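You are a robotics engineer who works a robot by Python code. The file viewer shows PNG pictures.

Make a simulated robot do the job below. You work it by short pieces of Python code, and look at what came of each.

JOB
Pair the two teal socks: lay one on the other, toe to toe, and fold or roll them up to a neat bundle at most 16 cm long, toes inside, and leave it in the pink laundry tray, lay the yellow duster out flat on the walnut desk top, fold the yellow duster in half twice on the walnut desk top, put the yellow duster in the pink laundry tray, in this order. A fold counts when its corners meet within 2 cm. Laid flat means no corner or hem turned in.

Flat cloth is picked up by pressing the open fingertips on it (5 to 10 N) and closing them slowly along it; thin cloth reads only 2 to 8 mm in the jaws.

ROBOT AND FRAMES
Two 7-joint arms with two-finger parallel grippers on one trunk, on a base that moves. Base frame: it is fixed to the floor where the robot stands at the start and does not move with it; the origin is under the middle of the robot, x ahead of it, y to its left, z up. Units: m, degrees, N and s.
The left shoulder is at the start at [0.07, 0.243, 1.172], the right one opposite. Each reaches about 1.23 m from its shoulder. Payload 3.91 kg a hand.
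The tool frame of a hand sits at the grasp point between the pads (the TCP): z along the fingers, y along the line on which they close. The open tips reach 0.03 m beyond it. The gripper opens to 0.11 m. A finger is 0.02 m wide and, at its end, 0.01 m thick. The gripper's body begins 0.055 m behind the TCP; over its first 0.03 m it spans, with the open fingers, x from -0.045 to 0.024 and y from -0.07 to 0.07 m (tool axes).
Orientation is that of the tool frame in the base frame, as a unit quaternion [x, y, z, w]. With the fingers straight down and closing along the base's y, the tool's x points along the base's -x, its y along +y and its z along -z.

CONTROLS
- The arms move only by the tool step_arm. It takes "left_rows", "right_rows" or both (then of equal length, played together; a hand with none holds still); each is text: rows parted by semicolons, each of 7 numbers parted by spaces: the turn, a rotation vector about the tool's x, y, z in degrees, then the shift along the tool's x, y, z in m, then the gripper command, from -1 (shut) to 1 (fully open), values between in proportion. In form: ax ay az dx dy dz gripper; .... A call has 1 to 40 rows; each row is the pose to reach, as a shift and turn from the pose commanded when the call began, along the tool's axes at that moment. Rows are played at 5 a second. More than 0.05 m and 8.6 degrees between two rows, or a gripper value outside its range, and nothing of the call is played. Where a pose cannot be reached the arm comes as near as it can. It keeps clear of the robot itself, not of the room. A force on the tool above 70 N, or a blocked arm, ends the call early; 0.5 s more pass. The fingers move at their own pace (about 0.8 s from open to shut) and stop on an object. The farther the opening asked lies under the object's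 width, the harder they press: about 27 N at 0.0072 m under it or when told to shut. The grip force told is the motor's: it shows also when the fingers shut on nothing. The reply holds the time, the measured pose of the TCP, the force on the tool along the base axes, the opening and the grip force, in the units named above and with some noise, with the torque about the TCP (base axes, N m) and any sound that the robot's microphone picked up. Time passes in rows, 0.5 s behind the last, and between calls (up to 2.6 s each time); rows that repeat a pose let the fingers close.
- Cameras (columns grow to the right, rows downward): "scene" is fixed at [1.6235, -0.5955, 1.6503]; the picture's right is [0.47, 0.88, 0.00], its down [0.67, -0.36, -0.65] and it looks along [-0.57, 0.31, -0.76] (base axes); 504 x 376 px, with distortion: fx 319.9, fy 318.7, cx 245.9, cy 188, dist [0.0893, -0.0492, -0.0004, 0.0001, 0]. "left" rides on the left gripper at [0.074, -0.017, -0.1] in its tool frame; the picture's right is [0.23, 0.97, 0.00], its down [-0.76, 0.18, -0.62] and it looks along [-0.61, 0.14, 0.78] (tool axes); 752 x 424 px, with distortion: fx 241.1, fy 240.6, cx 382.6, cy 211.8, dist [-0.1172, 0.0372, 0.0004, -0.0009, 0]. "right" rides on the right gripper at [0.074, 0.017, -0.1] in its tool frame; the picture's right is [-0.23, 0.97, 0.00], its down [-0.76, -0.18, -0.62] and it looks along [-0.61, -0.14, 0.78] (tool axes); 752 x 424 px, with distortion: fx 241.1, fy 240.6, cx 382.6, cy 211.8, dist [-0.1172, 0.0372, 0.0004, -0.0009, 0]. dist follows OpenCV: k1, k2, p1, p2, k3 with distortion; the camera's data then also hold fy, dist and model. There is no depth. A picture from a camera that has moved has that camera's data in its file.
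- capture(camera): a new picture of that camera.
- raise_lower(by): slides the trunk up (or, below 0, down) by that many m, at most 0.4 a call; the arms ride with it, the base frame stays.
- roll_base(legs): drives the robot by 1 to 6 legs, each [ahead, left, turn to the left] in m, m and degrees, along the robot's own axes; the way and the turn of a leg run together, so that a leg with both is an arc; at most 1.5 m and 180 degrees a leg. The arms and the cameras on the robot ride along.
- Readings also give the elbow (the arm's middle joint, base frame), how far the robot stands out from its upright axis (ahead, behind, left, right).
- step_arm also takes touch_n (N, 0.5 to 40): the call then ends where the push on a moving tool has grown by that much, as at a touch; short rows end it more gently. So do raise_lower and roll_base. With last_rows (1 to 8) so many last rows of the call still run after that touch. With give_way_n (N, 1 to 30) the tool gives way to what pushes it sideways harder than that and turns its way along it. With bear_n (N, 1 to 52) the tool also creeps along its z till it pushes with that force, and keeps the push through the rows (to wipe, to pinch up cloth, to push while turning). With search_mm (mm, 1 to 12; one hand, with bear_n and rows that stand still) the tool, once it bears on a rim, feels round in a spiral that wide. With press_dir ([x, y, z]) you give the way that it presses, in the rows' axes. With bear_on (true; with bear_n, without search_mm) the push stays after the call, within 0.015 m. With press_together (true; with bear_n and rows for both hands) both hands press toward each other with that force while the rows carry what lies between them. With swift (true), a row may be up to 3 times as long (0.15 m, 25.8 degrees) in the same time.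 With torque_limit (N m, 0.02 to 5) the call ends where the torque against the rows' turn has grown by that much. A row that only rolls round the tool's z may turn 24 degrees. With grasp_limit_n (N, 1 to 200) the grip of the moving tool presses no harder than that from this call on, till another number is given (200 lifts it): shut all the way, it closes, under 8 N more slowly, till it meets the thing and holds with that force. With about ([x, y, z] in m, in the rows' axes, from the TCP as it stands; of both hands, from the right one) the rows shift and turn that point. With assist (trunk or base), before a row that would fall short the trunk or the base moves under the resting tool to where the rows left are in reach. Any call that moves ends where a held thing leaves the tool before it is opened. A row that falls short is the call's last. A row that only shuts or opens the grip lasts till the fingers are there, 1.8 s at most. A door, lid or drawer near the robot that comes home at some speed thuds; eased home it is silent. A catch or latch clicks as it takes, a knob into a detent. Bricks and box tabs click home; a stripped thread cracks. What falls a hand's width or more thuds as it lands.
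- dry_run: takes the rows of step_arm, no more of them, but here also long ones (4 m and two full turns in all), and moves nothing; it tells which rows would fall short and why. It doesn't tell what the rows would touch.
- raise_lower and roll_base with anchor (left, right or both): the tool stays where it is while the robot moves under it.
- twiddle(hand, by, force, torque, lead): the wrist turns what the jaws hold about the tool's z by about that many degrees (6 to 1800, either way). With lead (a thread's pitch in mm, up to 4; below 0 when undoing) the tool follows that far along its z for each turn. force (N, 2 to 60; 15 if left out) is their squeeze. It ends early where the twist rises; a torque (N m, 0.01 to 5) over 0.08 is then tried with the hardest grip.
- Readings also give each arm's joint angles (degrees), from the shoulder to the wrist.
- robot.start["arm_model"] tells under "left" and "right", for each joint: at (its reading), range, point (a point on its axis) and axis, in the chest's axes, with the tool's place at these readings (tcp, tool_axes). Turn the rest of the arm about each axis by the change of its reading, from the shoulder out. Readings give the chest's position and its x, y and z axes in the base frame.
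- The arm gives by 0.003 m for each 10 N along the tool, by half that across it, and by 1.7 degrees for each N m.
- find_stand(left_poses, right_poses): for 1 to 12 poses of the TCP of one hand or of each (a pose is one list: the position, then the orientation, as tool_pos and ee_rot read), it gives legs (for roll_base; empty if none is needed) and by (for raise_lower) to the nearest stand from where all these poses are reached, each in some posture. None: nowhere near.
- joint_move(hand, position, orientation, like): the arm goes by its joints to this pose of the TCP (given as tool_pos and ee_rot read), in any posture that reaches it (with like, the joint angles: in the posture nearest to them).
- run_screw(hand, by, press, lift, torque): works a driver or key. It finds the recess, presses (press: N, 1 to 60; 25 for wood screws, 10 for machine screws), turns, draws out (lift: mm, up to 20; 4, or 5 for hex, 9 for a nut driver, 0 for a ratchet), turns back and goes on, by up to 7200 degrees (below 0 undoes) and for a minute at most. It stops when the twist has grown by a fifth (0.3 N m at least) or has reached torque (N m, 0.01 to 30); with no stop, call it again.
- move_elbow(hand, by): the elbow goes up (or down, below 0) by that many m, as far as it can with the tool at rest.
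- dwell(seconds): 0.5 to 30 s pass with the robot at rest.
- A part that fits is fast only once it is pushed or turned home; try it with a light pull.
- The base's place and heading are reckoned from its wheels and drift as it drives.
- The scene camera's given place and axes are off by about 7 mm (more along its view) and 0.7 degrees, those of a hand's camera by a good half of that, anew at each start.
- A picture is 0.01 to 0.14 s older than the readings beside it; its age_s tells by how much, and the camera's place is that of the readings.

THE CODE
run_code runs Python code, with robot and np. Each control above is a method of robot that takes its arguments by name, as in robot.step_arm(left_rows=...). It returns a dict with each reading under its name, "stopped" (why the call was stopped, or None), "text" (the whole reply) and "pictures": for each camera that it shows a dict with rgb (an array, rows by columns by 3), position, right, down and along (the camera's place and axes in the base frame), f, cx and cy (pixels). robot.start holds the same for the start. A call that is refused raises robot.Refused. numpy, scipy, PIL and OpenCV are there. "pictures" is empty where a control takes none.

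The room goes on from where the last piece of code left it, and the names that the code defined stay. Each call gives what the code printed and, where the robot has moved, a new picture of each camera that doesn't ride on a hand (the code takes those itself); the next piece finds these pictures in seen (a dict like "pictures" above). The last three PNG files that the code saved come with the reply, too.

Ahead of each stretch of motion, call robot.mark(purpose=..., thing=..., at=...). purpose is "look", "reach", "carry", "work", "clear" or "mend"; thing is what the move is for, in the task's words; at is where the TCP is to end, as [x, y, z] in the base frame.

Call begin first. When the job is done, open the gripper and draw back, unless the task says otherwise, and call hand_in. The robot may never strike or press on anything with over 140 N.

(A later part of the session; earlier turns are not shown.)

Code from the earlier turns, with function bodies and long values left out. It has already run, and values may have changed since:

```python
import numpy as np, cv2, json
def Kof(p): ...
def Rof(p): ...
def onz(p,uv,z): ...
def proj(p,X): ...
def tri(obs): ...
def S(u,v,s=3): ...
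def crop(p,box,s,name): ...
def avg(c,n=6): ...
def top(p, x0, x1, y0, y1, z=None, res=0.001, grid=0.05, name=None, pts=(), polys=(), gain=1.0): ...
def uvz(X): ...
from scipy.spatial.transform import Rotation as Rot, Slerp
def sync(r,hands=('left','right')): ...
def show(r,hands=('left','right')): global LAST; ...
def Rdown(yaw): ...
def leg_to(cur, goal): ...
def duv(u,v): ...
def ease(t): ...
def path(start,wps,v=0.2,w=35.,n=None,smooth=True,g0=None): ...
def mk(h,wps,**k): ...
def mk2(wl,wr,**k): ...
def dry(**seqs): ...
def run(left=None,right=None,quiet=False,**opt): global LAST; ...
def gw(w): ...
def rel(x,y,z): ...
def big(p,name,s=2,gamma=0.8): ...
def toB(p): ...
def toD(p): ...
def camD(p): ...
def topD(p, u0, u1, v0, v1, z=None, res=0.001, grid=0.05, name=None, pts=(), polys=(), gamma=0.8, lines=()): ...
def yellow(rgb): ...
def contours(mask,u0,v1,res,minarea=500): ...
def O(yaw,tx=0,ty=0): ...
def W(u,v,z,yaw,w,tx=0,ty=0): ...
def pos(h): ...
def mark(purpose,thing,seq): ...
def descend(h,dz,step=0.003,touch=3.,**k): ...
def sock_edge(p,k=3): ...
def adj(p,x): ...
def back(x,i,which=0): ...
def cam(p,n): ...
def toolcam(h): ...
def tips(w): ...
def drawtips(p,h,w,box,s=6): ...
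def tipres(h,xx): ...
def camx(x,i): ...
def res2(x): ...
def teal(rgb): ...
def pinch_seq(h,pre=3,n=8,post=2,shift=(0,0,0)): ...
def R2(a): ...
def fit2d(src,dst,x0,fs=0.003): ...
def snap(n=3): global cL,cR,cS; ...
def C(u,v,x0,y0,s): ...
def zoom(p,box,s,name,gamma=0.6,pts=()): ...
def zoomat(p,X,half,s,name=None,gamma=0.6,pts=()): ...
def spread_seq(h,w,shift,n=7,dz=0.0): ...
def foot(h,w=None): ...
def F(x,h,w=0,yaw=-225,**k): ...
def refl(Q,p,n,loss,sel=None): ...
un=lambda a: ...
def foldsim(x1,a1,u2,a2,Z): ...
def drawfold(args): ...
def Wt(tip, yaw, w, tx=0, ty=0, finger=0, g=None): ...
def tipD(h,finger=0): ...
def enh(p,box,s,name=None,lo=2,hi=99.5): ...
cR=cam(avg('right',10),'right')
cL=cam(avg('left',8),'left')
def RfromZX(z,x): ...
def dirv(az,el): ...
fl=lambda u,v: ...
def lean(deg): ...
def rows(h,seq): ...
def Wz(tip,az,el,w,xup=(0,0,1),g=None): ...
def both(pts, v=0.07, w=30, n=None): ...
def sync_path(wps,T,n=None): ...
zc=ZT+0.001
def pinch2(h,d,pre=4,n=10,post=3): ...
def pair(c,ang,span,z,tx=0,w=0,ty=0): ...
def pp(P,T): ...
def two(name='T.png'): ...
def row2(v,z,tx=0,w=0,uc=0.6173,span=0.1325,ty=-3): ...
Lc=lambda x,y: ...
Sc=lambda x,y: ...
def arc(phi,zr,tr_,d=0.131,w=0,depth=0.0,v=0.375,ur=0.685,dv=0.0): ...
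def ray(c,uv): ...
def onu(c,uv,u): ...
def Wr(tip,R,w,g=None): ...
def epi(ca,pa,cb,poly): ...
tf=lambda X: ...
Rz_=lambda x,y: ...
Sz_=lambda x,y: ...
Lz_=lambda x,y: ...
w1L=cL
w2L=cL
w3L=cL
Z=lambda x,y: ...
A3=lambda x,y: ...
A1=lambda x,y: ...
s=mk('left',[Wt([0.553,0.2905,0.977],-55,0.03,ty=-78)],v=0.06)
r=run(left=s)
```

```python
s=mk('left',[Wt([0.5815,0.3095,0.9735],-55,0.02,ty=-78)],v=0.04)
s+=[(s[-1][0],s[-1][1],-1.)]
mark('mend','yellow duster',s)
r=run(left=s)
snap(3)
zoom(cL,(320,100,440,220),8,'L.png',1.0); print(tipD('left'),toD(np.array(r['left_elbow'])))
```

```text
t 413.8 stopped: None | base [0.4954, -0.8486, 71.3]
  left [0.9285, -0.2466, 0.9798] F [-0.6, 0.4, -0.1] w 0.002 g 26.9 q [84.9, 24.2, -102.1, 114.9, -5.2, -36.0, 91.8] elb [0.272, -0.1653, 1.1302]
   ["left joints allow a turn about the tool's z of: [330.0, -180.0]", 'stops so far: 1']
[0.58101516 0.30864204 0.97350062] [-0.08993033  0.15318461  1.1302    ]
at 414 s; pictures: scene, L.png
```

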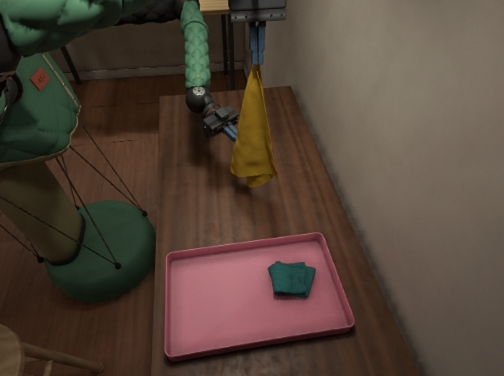

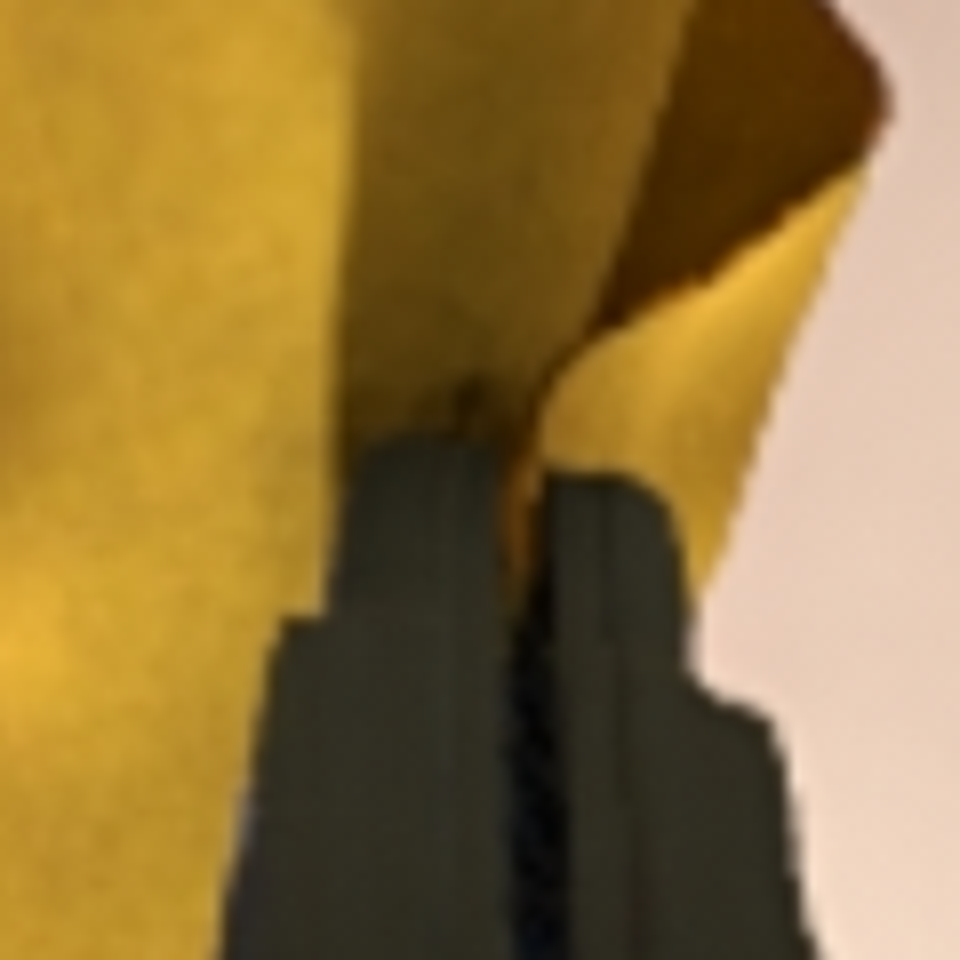

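```python
wl=[Wt([0.51,0.30,1.02],-60,0,ty=-52,g=-1.),Wt([0.42,0.33,1.11],-75,0,ty=-25,g=-1.)]
wr=[Wt([0.662,0.335,1.27],-270,0,ty=11,g=-1.),Wt([0.675,0.345,1.25],-270,0,ty=4,g=-1.)]
q=sync_path(dict(left=wl,right=wr),[0,1.2,2.4])
dry(**q)
robot.mark(purpose='mend',thing='yellow duster',at=list(q['left'][-1][0]))
r=run(**q)
snap(2)
print(toD(np.array(r['left_elbow'])))
zoom(cL,(260,20,500,260),4,'L.png',0.7); zoom(cR,(260,20,500,260),4,'R.png',0.6); zoom(cS,(180,0,330,220),4,'S.png',0.7)
```

```text
DRY every row is in reach
t 418.4 stopped: None | base [0.4954, -0.8486, 71.3]
  left [0.7987, -0.166, 1.1381] F [-0.1, -0.3, 0.9] w 0.002 g 26.4 q [144.1, 8.2, -146.3, 105.2, -9.6, 30.8, 133.2] elb [0.346, -0.3618, 1.6035]
  right [1.0537, -0.2346, 1.2808] F [1.0, 0.1, 0.6] w 0.0018 g 26.8 q [136.7, 47.3, -122.7, 97.7, -63.6, 93.0, 132.1] elb [1.1967, -0.7124, 1.4523]
   ["left joints allow a turn about the tool's z of: [350.0, -40.0]", "right joints allow a turn about the tool's z of: [50.0, -310.0]", 'stops so far: 1']
[ 0.04450253 -0.00811033  1.6035    ]
at 419 s; pictures: scene, L.png, R.png, S.png
```

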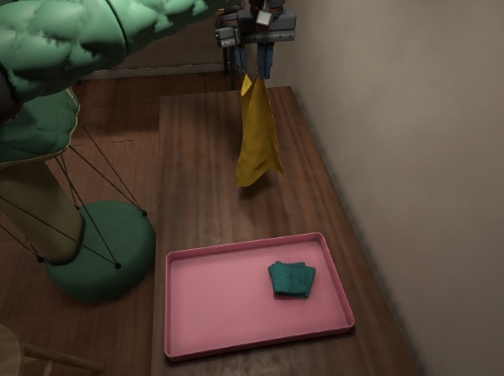

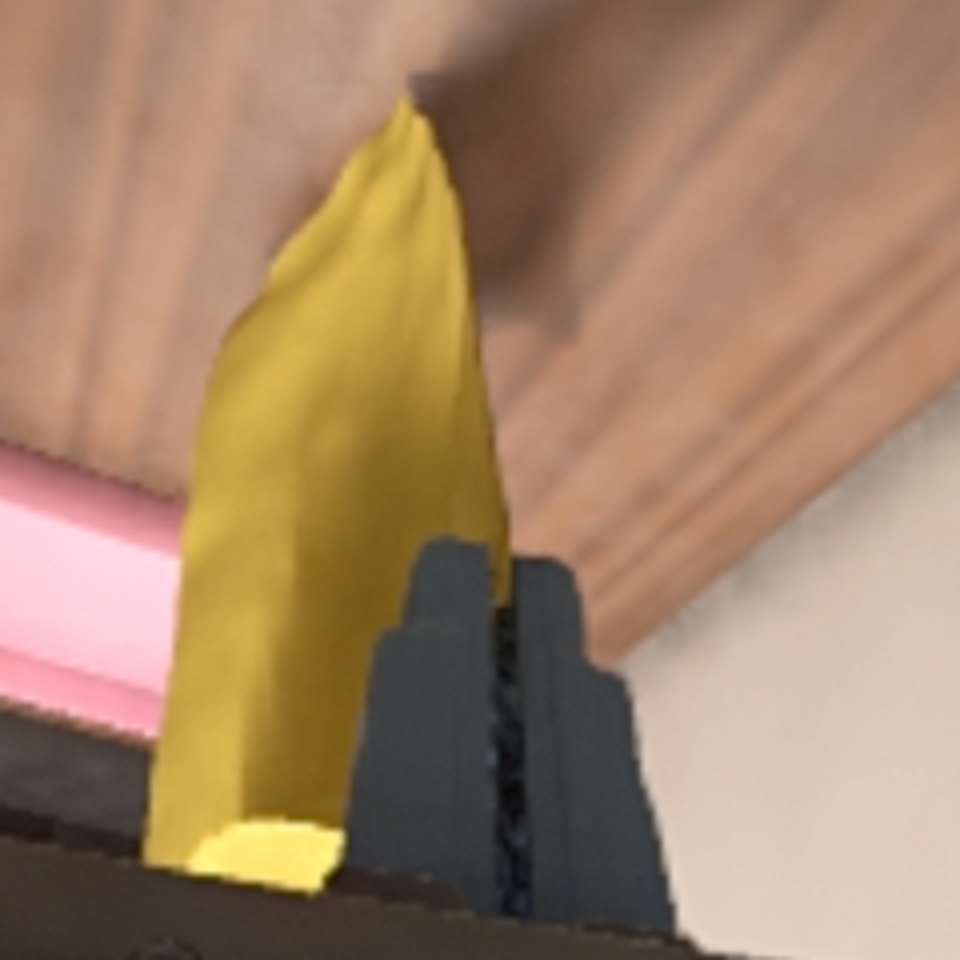

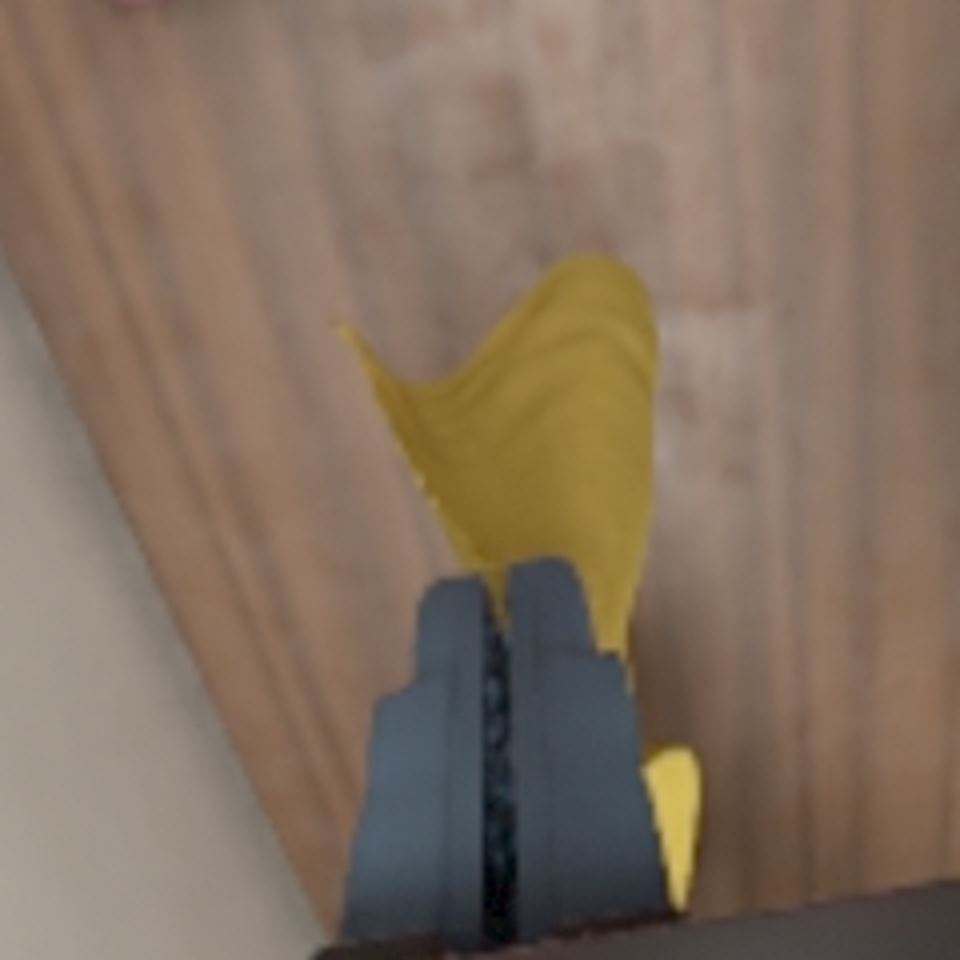

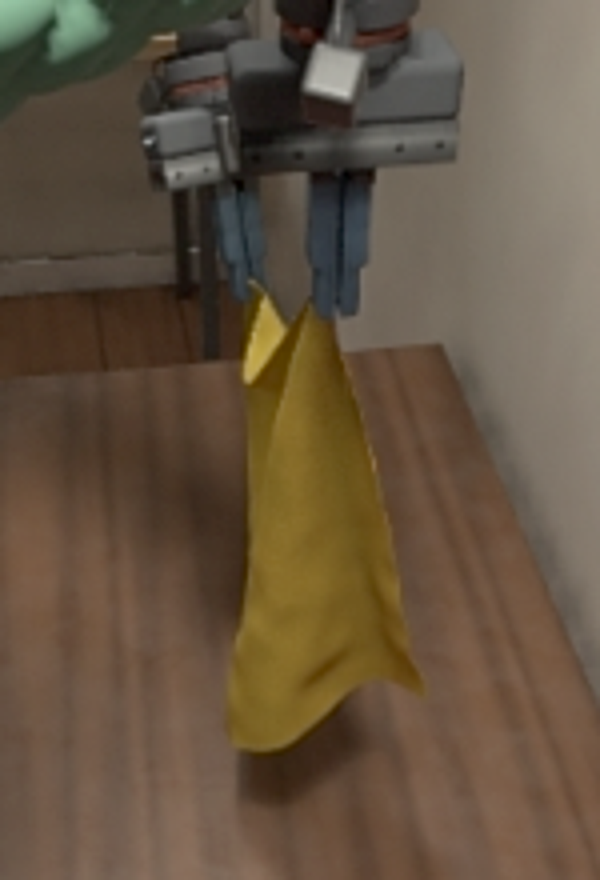

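```python
def hem(v,z,span=0.316,uc=0.51,tx=0,w=0,tyl=-8,tyr=0,yl=-90):
    g=-1. if w==0 else None
    return Wt([uc-span/2,v,z],yl,w,tx=tx,ty=tyl,g=g),Wt([uc+span/2,v,z],-270,w,tx=-tx,ty=tyr,g=g)
a=(Wt([0.38,0.40,1.135],-84,0,ty=-15,g=-1.),Wt([0.674,0.405,1.19],-270,0,ty=2,g=-1.))
q=pp([a,hem(0.485,1.145)],[0,1.1,2.4])
dry(**q)
robot.mark(purpose='mend',thing='yellow duster',at=list(q['left'][-1][0]))
r=run(**q)
print(toD(np.array(r['left_elbow'])),tipD('left'),tipD('right'))
```

```text
DRY every row is in reach
t 424.4 stopped: None | base [0.4954, -0.8486, 71.3]
  left [0.7937, 0.0039, 1.1751] F [0.2, 0.7, -0.3] w 0.002 g 27.5 q [124.9, 14.3, -127.5, 75.7, -43.8, 70.2, 132.5] elb [0.3384, -0.245, 1.4685]
  right [1.0979, -0.0985, 1.1752] F [0.4, -0.5, 0.0] w 0.0018 g 27.1 q [122.7, 39.8, -122.1, 80.6, -64.7, 84.6, 123.3] elb [1.1771, -0.6054, 1.4025]
   ["left joints allow a turn about the tool's z of: [310.0, -50.0]", "right joints allow a turn about the tool's z of: [60.0, -290.0]", 'stops so far: 1']
[-1.03735835e-03  9.97141535e-02  1.46850000e+00] [0.35137844 0.48436956 1.14538445] [0.6682532  0.48766364 1.1452003 ]
at 424 s; pictures: scene
```

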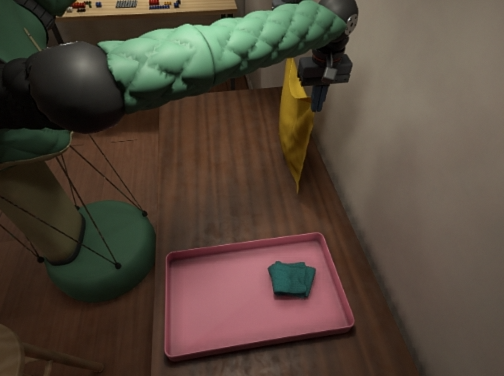

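```python
snap(2)
zoom(cL,(280,40,480,240),4,'L.png',0.7); zoom(cR,(280,40,480,240),4,'R.png',0.6); zoom(cS,(210,20,360,220),4,'S.png',0.7)
```

```text
at 426 s; pictures: L.png, R.png, S.png
```

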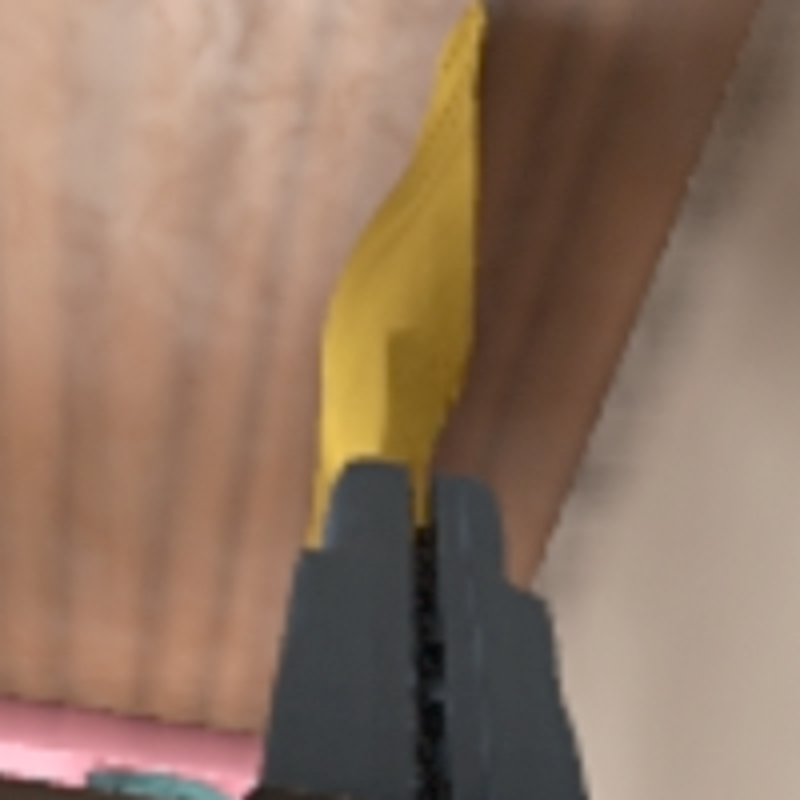

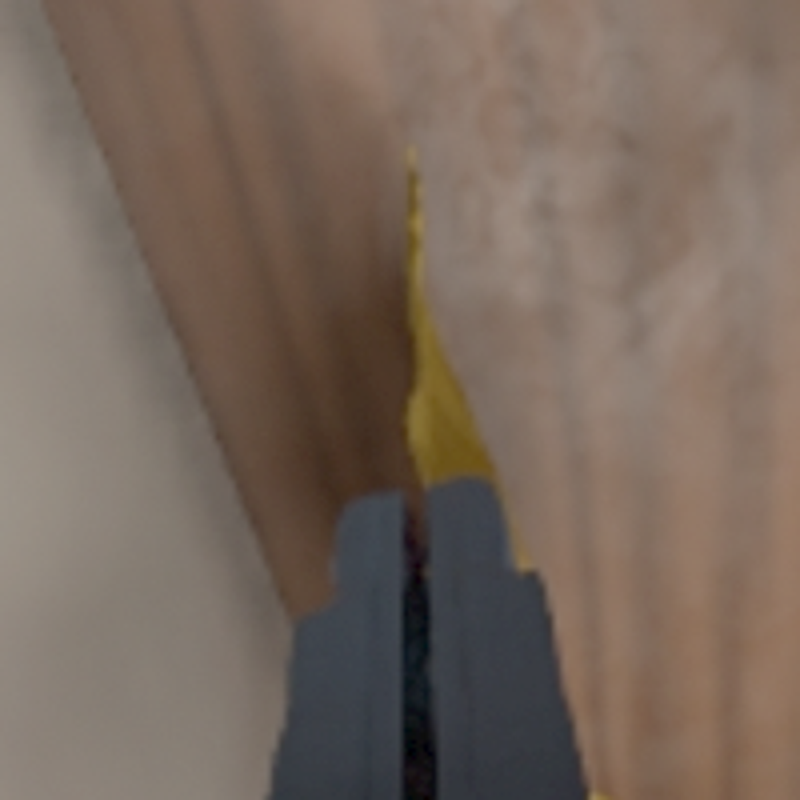

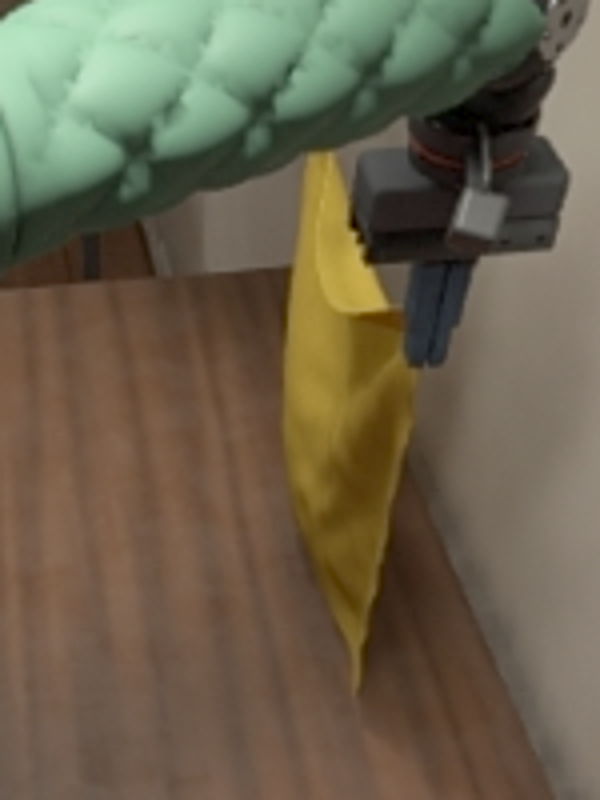

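```python
P=[hem(0.45,1.128,0.321),hem(0.405,1.10,0.324),hem(0.345,1.048,0.325),hem(0.225,0.93,0.325,tyl=-5),hem(0.095,0.802,0.325,tyl=-3)]
q=pp(P,[0,0.5,1.1,1.9,3.4,5.2])
dry(**q)
robot.mark(purpose='carry',thing='yellow duster',at=list(q['right'][-1][0]))
r=run(**q)
snap(4)
print(toD(np.array(r['left_elbow'])),tipD('left'),tipD('right'))
big(cL,'L.png',2); big(cR,'R.png',2,0.8); zoom(cS,(140,90,320,240),5,'S.png',0.7)
```

```text
DRY every row is in reach
t 434.7 stopped: None | base [0.4954, -0.8487, 71.3]
  left [0.6642, -0.3642, 0.8314] F [0.0, 0.1, -0.4] w 0.002 g 27.3 q [44.0, 28.2, -62.9, 128.9, -122.0, 111.0, 173.1] elb [0.1901, -0.2937, 0.8407]
  right [0.9715, -0.4699, 0.8315] F [-0.2, 0.1, -0.5] w 0.0018 g 27.2 q [97.9, 70.6, -120.8, 135.1, -105.4, 71.7, 156.6] elb [1.2898, -0.8198, 1.1933]
   ["left joints allow a turn about the tool's z of: [360.0, 0.0]", "right joints allow a turn about the tool's z of: [10.0, -330.0]", 'stops so far: 1']
[-0.12511562  0.00500848  0.8407    ] [0.34732779 0.093952   0.80143751] [0.67075838 0.09515481 0.80150012]
at 435 s; pictures: scene, L.png, R.png, S.png
```

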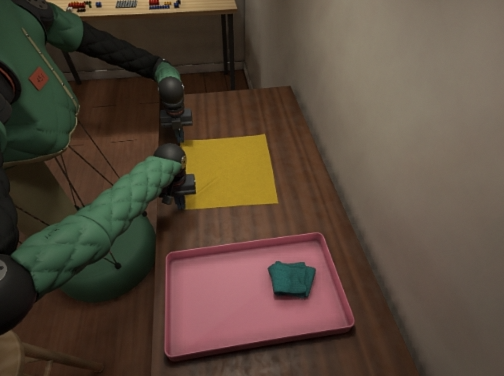

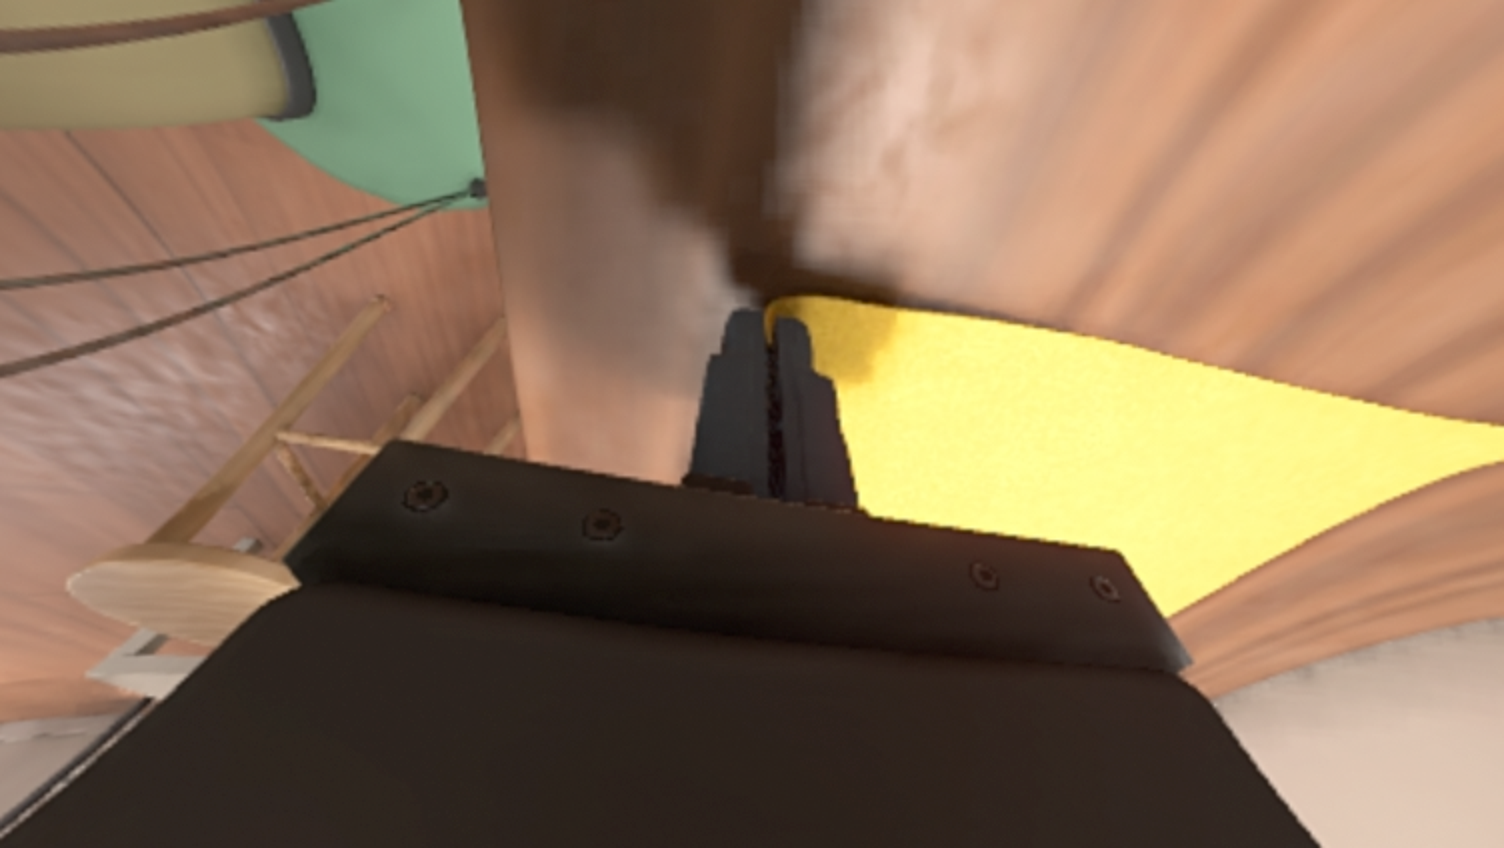

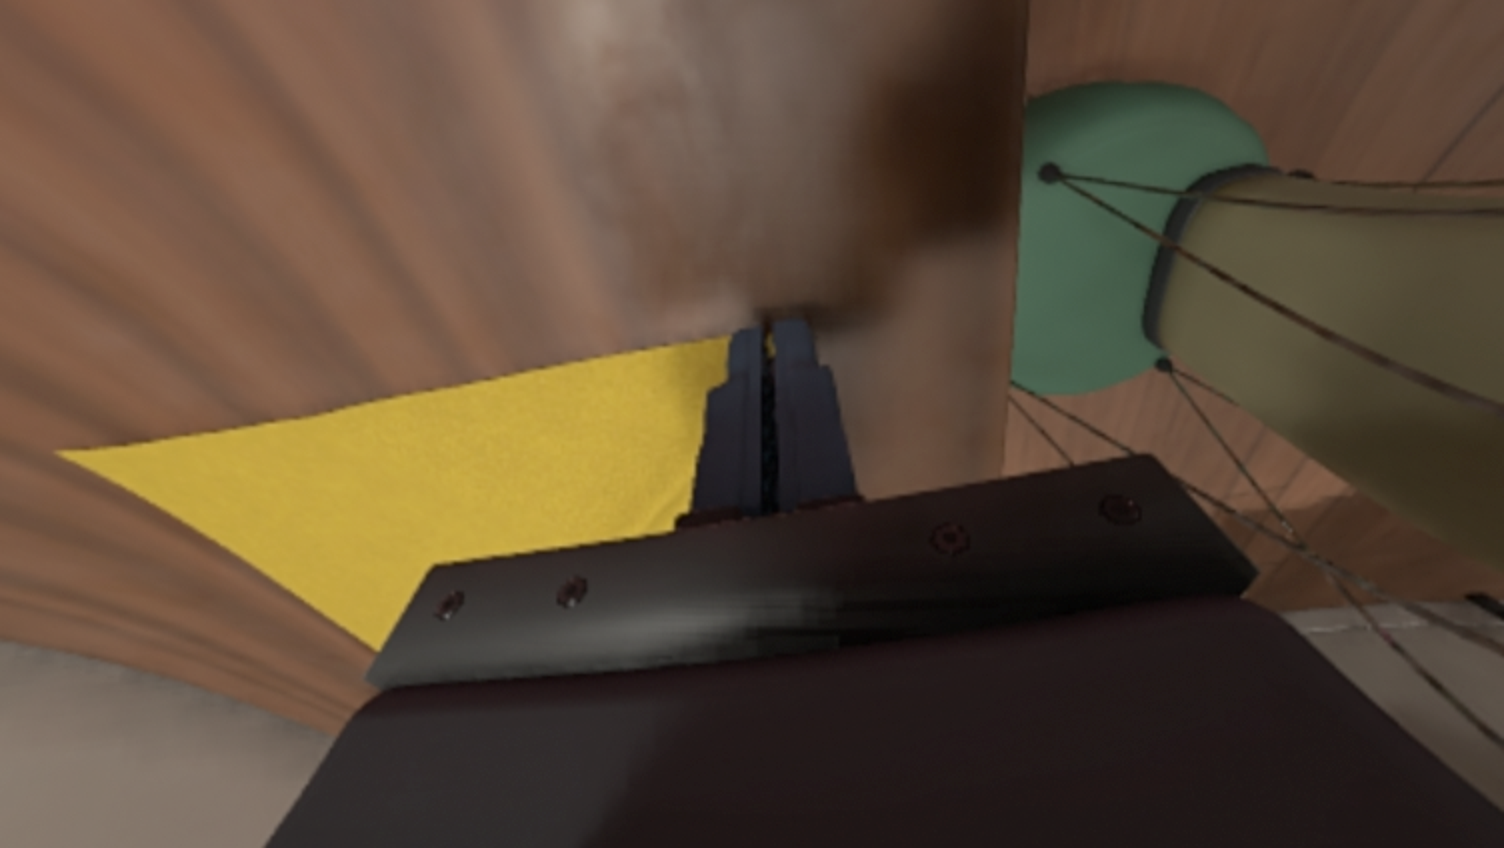

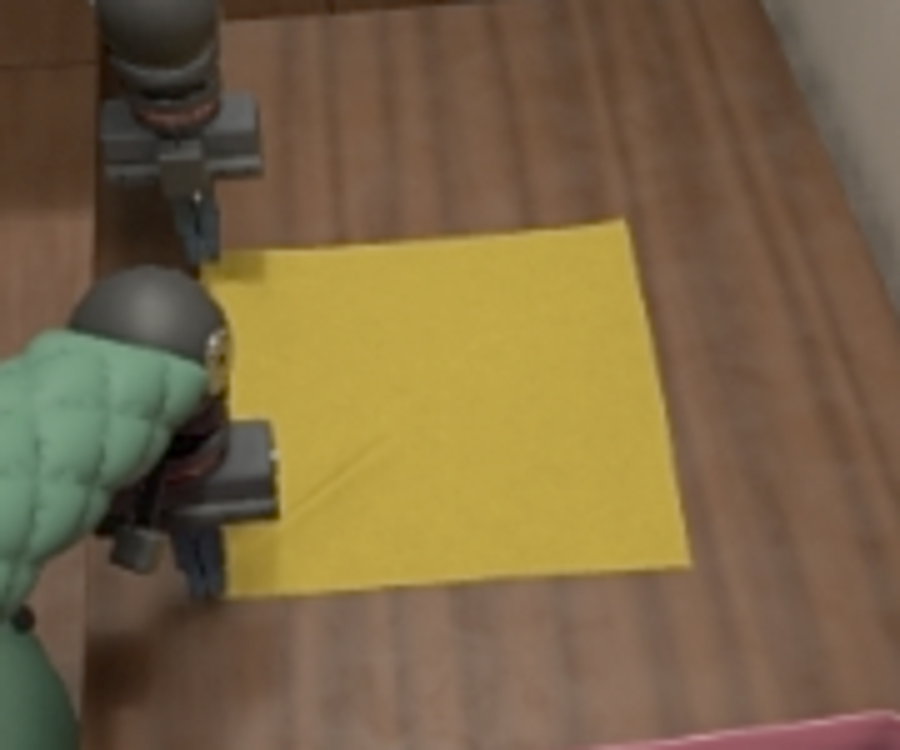

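```python
P=[hem(0.081,0.803,0.325,w=0.04,tyl=-3),hem(0.073,0.83,0.325,w=0.05,tyl=-3,yl=-95),
   (Wt([0.345,0.10,0.92],-115,0.055,ty=-3),Wt([0.65,0.13,0.91],-255,0.055)),
   (Wt([0.34,0.13,0.98],-130,0.055),Wt([0.58,0.28,0.925],-215,0.055)),
   (Wt([0.34,0.14,1.0],-135,0.055),Wt([0.51,0.41,0.905],-180,0.055))]
q=pp(P,[0,0.8,1.3,2.2,3.2,4.2])
dry(**q)
robot.mark(purpose='clear',thing='yellow duster',at=list(q['right'][-1][0]))
r=run(**q)
snap(4)
print(toD(np.array(r['left_elbow'])),tipD('left'),tipD('right'))
big(cL,'L.png',2); big(cR,'R.png',2,0.8); zoom(cS,(140,90,320,240),5,'S.png',0.7)
```

```text
DRY every row is in reach
t 439.8 stopped: None | base [0.4954, -0.8487, 71.3]
  left [0.6746, -0.319, 1.0286] F [-0.4, 0.0, 0.0] w 0.0543 g 0.0 q [82.8, 31.7, -77.1, 126.9, -90.1, 101.0, 139.0] elb [0.1997, -0.1715, 1.1305]
  right [0.9215, -0.1194, 0.9363] F [-0.3, -1.0, -0.7] w 0.0547 g 0.0 q [99.4, 38.4, -108.2, 96.3, -84.0, 76.6, 56.4] elb [1.1878, -0.5403, 1.2423]
   ["left joints allow a turn about the tool's z of: [310.0, -30.0]", "right joints allow a turn about the tool's z of: [120.0, -220.0]", 'stops so far: 1']
[-0.15618323  0.12358252  1.1305    ] [0.34075806 0.14025333 0.99860006] [0.50839426 0.40976066 0.90630024]
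at 440 s; pictures: scene, L.png, R.png, S.png
```

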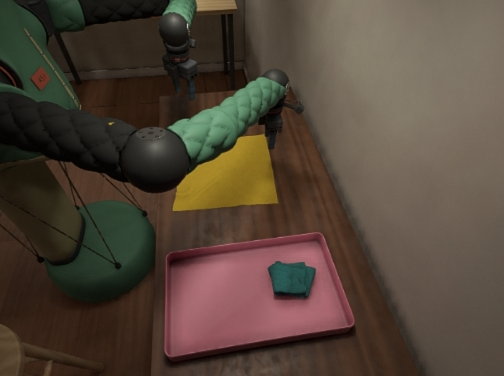

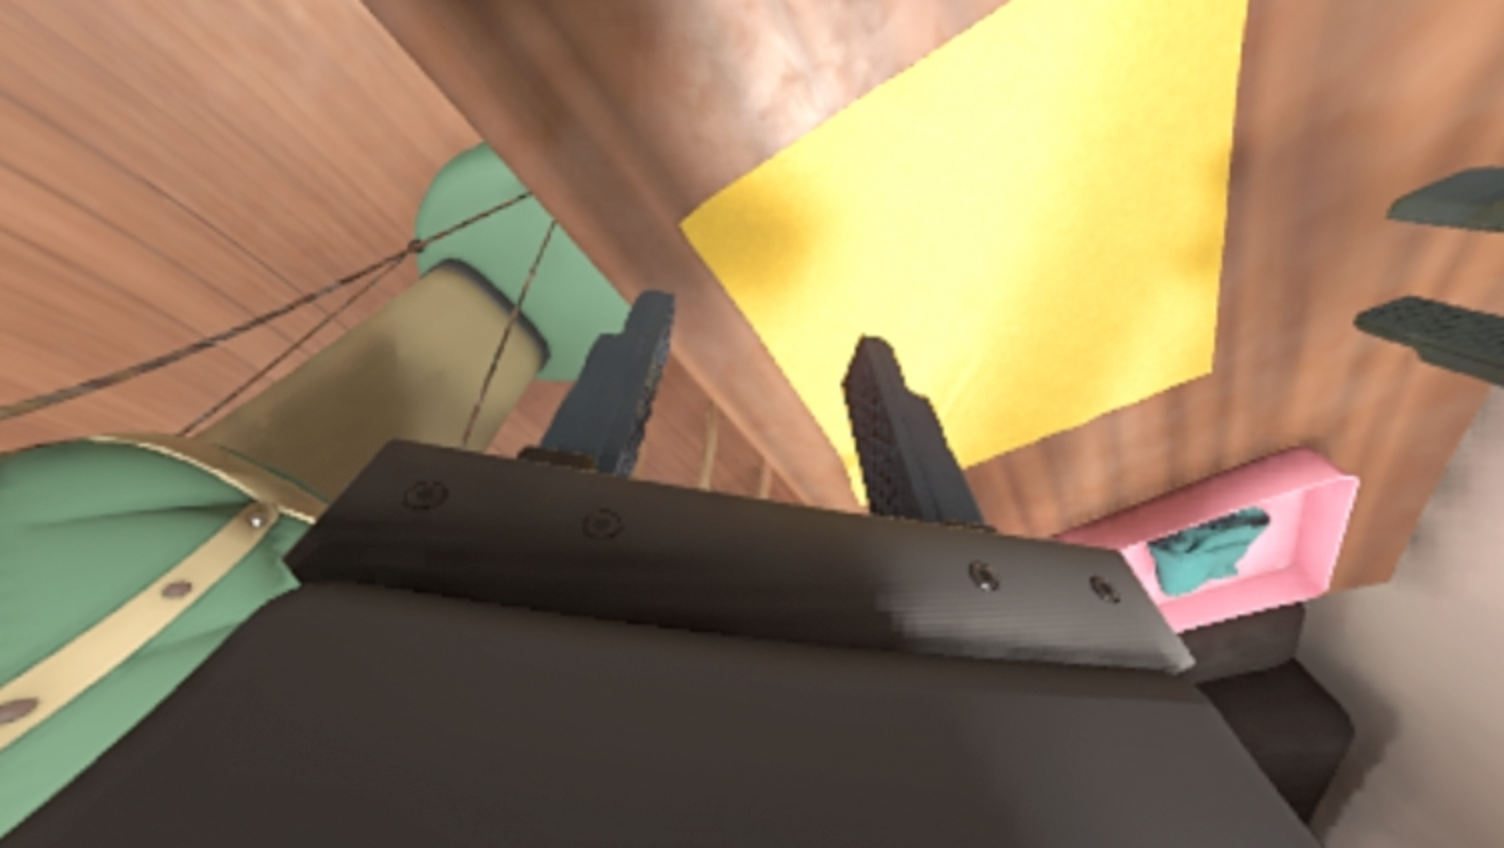

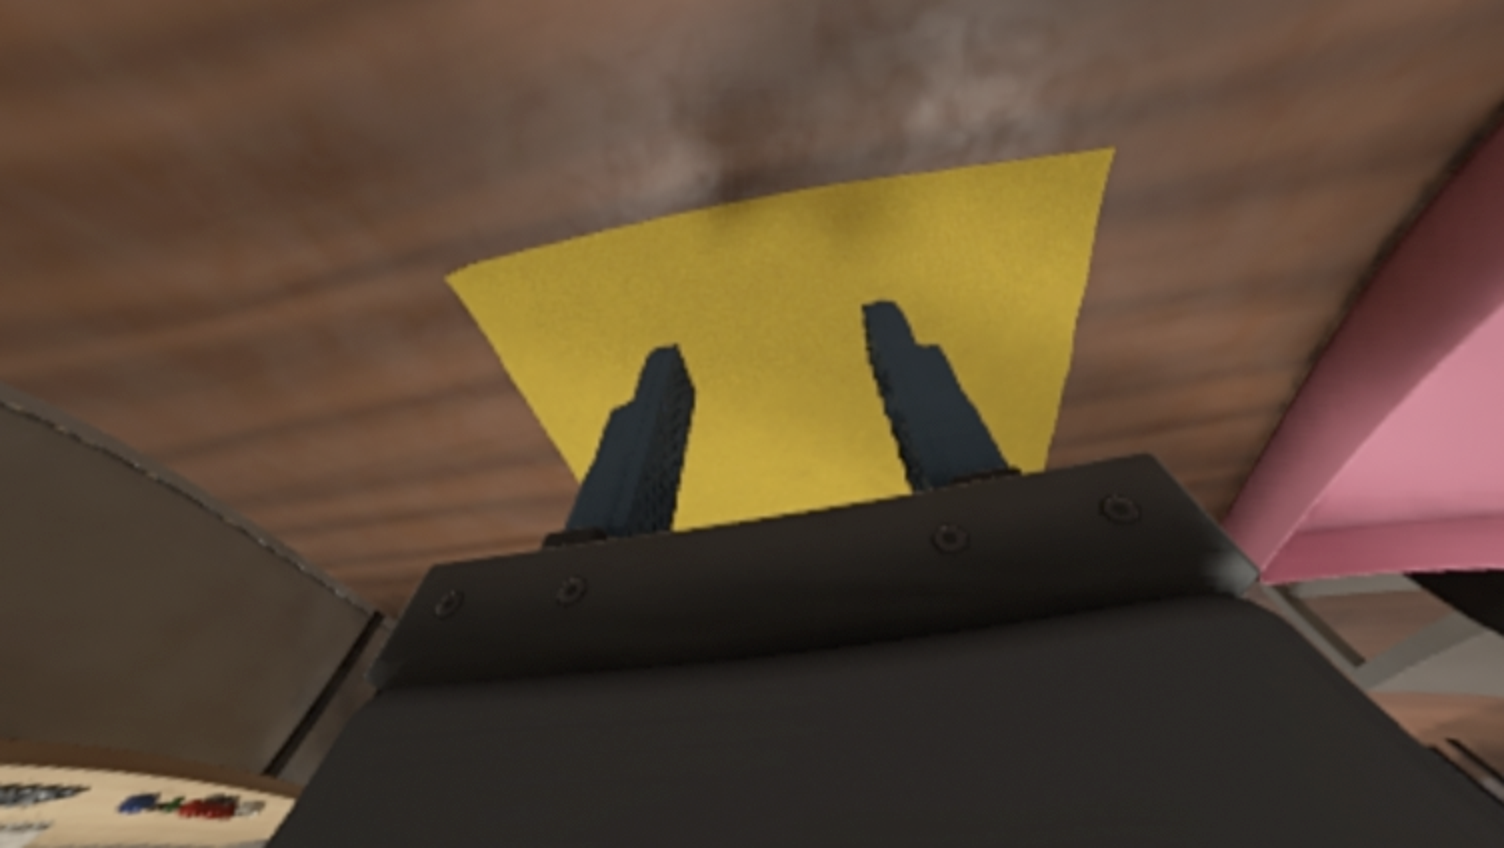

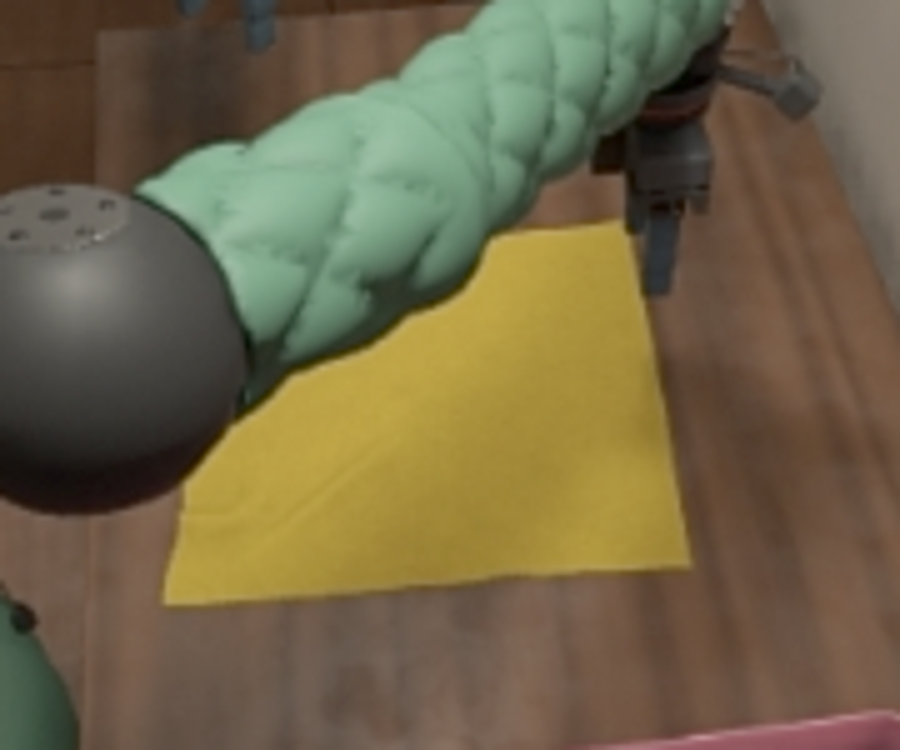

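```python
am=robot.start['arm_model']; print(type(am)); print(str(am)[:1500])
```

```text
<class 'dict'>
{'left': {'at': [-10.94, 14.56, -20.77, 129.91, 10.28, -113.72, 27.68], 'range': [[-66.0, 170.0], [-23.0, 147.0], [-147.0, 147.0], [2.0, 144.0], [-164.0, 164.0], [-115.0, 115.0], [-172.0, 172.0]], 'point': [[0.0636, 0.1593, 0.0006], [0.0636, 0.246, 0.0003], [0.0346, 0.2863, -0.1541], [0.0006, 0.3676, -0.5241], [0.1459, 0.2988, -0.4916], [0.4197, 0.1551, -0.3517], [0.4203, 0.1549, -0.4067]], 'axis': [[0.0, -1.0, 0.003], [0.9829, -0.0006, -0.1844], [0.1785, -0.2485, 0.952], [-0.392, -0.9055, -0.1629], [-0.8068, 0.4234, -0.4122], [-0.4646, -0.8855, -0.0002], [-0.0098, 0.0049, 0.9999]], 'slides': [False, False, False, False, False, False, False], 'tcp': [0.4216, 0.1542, -0.5416], 'tool_axes': [[-1.0, 0.0, -0.0098], [0.0, 1.0, -0.0049], [0.0098, -0.0049, -0.9999]]}, 'right': {'at': [60.77, 65.8, -39.94, 110.28, -93.78, 115.27, -141.59], 'range': [[-66.0, 170.0], [-23.0, 147.0], [-147.0, 147.0], [2.0, 144.0], [-164.0, 164.0], [-115.0, 115.0], [-172.0, 172.0]], 'point': [[0.0636, -0.1524, 0.0015], [0.0636, -0.239, 0.0018], [0.1218, -0.3871, -0.0299], [0.2904, -0.7228, -0.0896], [0.4267, -0.6611, -0.0225], [0.6658, -0.4696, 0.1238], [0.6663, -0.4698, 0.0688]], 'axis': [[0.0, -1.0, 0.003], [-0.4835, -0.0026, -0.8753], [0.3588, -0.9127, -0.1955], [-0.3018, -0.3116, 0.901], [0.7042, 0.5642, 0.431], [-0.6214, 0.7834, -0.0103], [0.01, -0.0052, -0.9999]], 'slides': [False, False, False, False, False, False, False], 'tcp': [0.6677, -0.4705, -0.0662], 'tool_axes': [[-0.9999, -0.0001, -0.01],
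at 440 s; pictures: none, as the robot has not moved
```

```python
def FK(h,q,rd):
    m=am[h]; Cp=np.array(rd['chest position']); Ca=np.array(rd['chest axes'])
    Rc=np.eye(3); tc=np.zeros(3); pts=[]
    for i in range(7):
        p=np.array(m['point'][i]); pts.append(Rc@p+tc)
        Ri=Rot.from_rotvec(np.array(m['axis'][i])/np.linalg.norm(m['axis'][i])*np.radians(q[i]-m['at'][i])).as_matrix()
        tc=Rc@(p-Ri@p)+tc; Rc=Rc@Ri
    tcp=Rc@np.array(m['tcp'])+tc; ax=(Rc@np.array(m['tool_axes']).T)
    B=lambda x:toD(Cp+Ca.T@x)
    return dict(elbow=B(pts[3]),wrist=B(pts[5]),tcp=B(tcp),tip=B(tcp+0.03*ax[:,2]),cam=B(tcp+ax@np.array([0.074,0,-0.1])))
qa=np.array(r['left_joint angles']); qb=np.array([98.5,11.5,-101,120,91,-78,110])
print({k:np.round(v,3) for k,v in FK('right',r['right_joint angles'],r).items()})
for t in np.linspace(0,1,9):
    f=FK('left',qa+(qb-qa)*t,r); print(round(t,2),{k:np.round(v,2).tolist() for k,v in f.items() if k!='tcp'})
```

```text
{'elbow': array([0.892, 0.105, 1.241]), 'wrist': array([0.507, 0.405, 1.13 ]), 'tcp': array([0.506, 0.405, 0.94 ]), 'tip': array([0.506, 0.405, 0.91 ]), 'cam': array([0.507, 0.479, 1.04 ])}
0.0 {'elbow': [-0.15, 0.13, 1.13], 'wrist': [0.34, 0.13, 1.22], 'tip': [0.34, 0.14, 1.0], 'cam': [0.28, 0.19, 1.13]}
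0.12 {'elbow': [-0.13, 0.14, 1.14], 'wrist': [0.36, 0.13, 1.22], 'tip': [0.43, 0.04, 1.02], 'cam': [0.35, 0.14, 1.1]}
0.25 {'elbow': [-0.11, 0.16, 1.15], 'wrist': [0.39, 0.12, 1.21], 'tip': [0.5, -0.02, 1.09], 'cam': [0.4, 0.09, 1.1]}
0.38 {'elbow': [-0.09, 0.17, 1.17], 'wrist': [0.41, 0.12, 1.2], 'tip': [0.57, -0.03, 1.16], 'cam': [0.45, 0.05, 1.12]}
0.5 {'elbow': [-0.07, 0.17, 1.18], 'wrist': [0.43, 0.11, 1.19], 'tip': [0.63, 0.02, 1.19], 'cam': [0.5, 0.04, 1.13]}
0.62 {'elbow': [-0.04, 0.18, 1.2], 'wrist': [0.45, 0.1, 1.18], 'tip': [0.67, 0.09, 1.16], 'cam': [0.53, 0.04, 1.13]}
0.75 {'elbow': [-0.02, 0.18, 1.22], 'wrist': [0.47, 0.1, 1.17], 'tip': [0.66, 0.14, 1.07], 'cam': [0.55, 0.04, 1.1]}
0.88 {'elbow': [0.0, 0.19, 1.23], 'wrist': [0.49, 0.09, 1.16], 'tip': [0.6, 0.13, 0.98], 'cam': [0.54, 0.03, 1.07]}
1.0 {'elbow': [0.03, 0.19, 1.25], 'wrist': [0.5, 0.08, 1.15], 'tip': [0.51, 0.09, 0.93], 'cam': [0.51, 0.01, 1.06]}
at 440 s; pictures: none, as the robot has not moved
```

```python
p,R,g=Wt([0.49,0.10,0.925],0,0.055)
robot.mark(purpose='reach',thing='yellow duster',at=list(p))
try:
    r=robot.joint_move(hand='left',position=list(map(float,p)),orientation=list(map(float,R.as_quat())),like=[98.5,12.5,-101,121,91,-78,110])
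    show(r,('left',)); LAST=r; sync(r,('left',)); print(r['text'][-300:])
    snap(6); big(cL,'L.png',2)
except robot.Refused as e: print('refused',e)
```

```text
t 445.5 stopped: None | base [0.4954, -0.8486, 71.3]
  left [0.8026, -0.4058, 0.9541] F [-0.3, -0.2, -0.2] w 0.0543 g 0.1 q [96.3, 14.2, -100.0, 120.5, 90.3, -79.6, 105.4] elb [0.3699, -0.1687, 1.2379]
   ['stops so far: 1']
66, -0.5415, 1.2492]
trunk travel left (down, up): [-0.629, 0.311]
robot x, y, heading: [0.4954, -0.8486, 71.3]
stands out: [0.927, 0.27, 0.42, 0.646]
chest position: [0.504, -0.8366, 1.1892]
chest axes: [[0.3222, 0.9466, -0.0107], [-0.9467, 0.3222, 0.0021], [0.0054, 0.0095, 0.9999]]
stops so far: 1
at 446 s; pictures: scene, L.png
```

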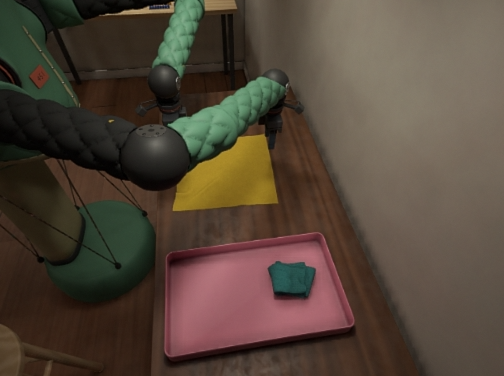

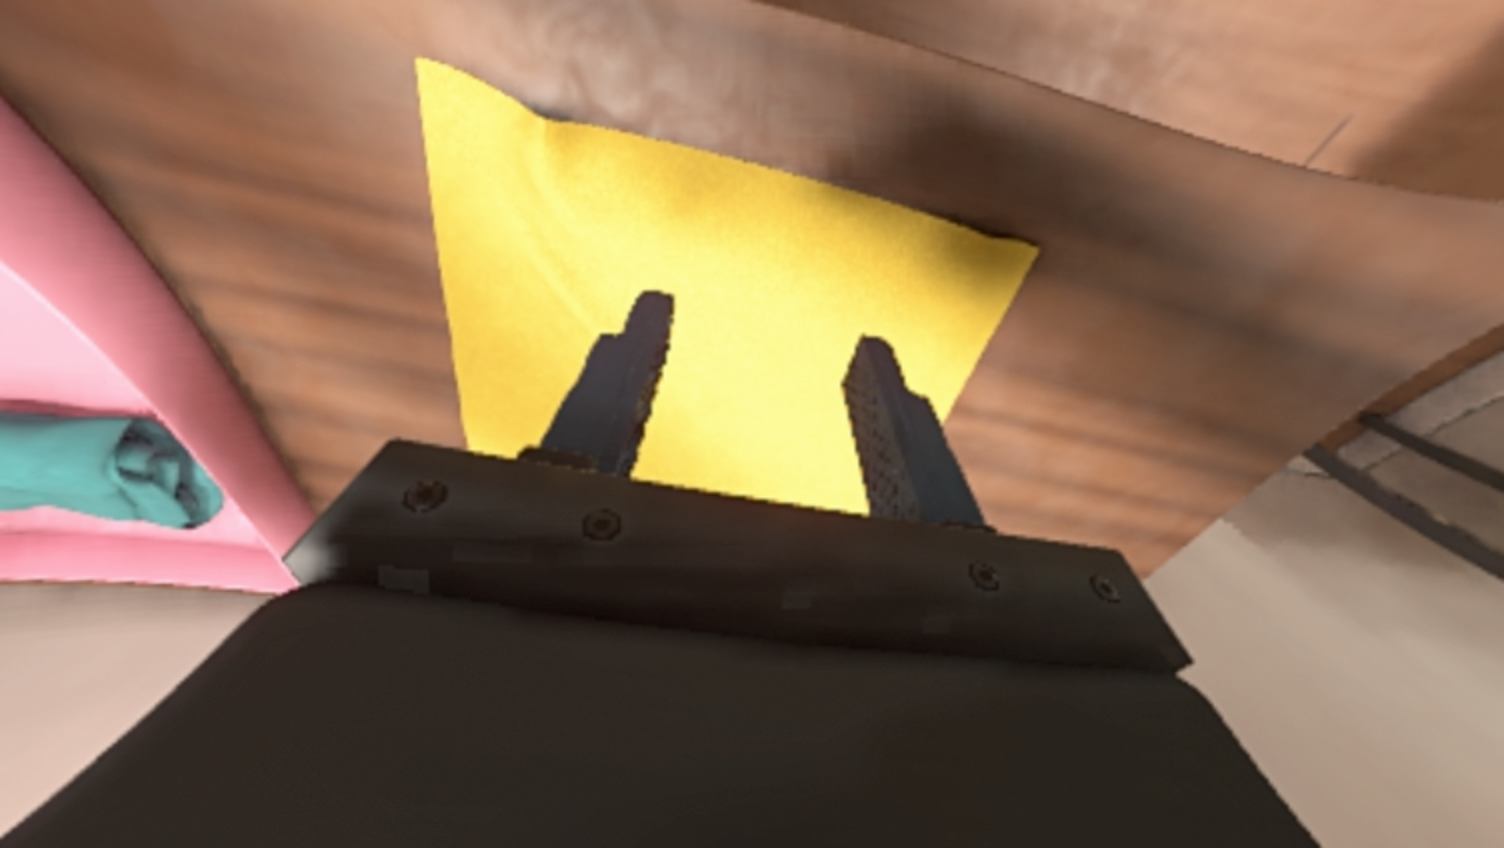

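```python
g1L,g1R=cL,cR
topD(cL,0.29,0.73,0.03,0.24,z=zc,res=0.0004,name='L.png',gamma=1.6,grid=0.02)
topD(cR,0.29,0.73,0.26,0.47,z=zc,res=0.0004,name='R.png',gamma=0.9,grid=0.02)
topD(cS,0.29,0.73,0.03,0.47,z=zc,res=0.0005,name='S.png',gamma=1.0,grid=0.02)
print(cL['position'],cR['position'])
```

```text
[0.5054672  0.0276908  1.05339924] [0.52723603 0.483751   1.03474196]
at 446 s; pictures: L.png, R.png, S.png
```

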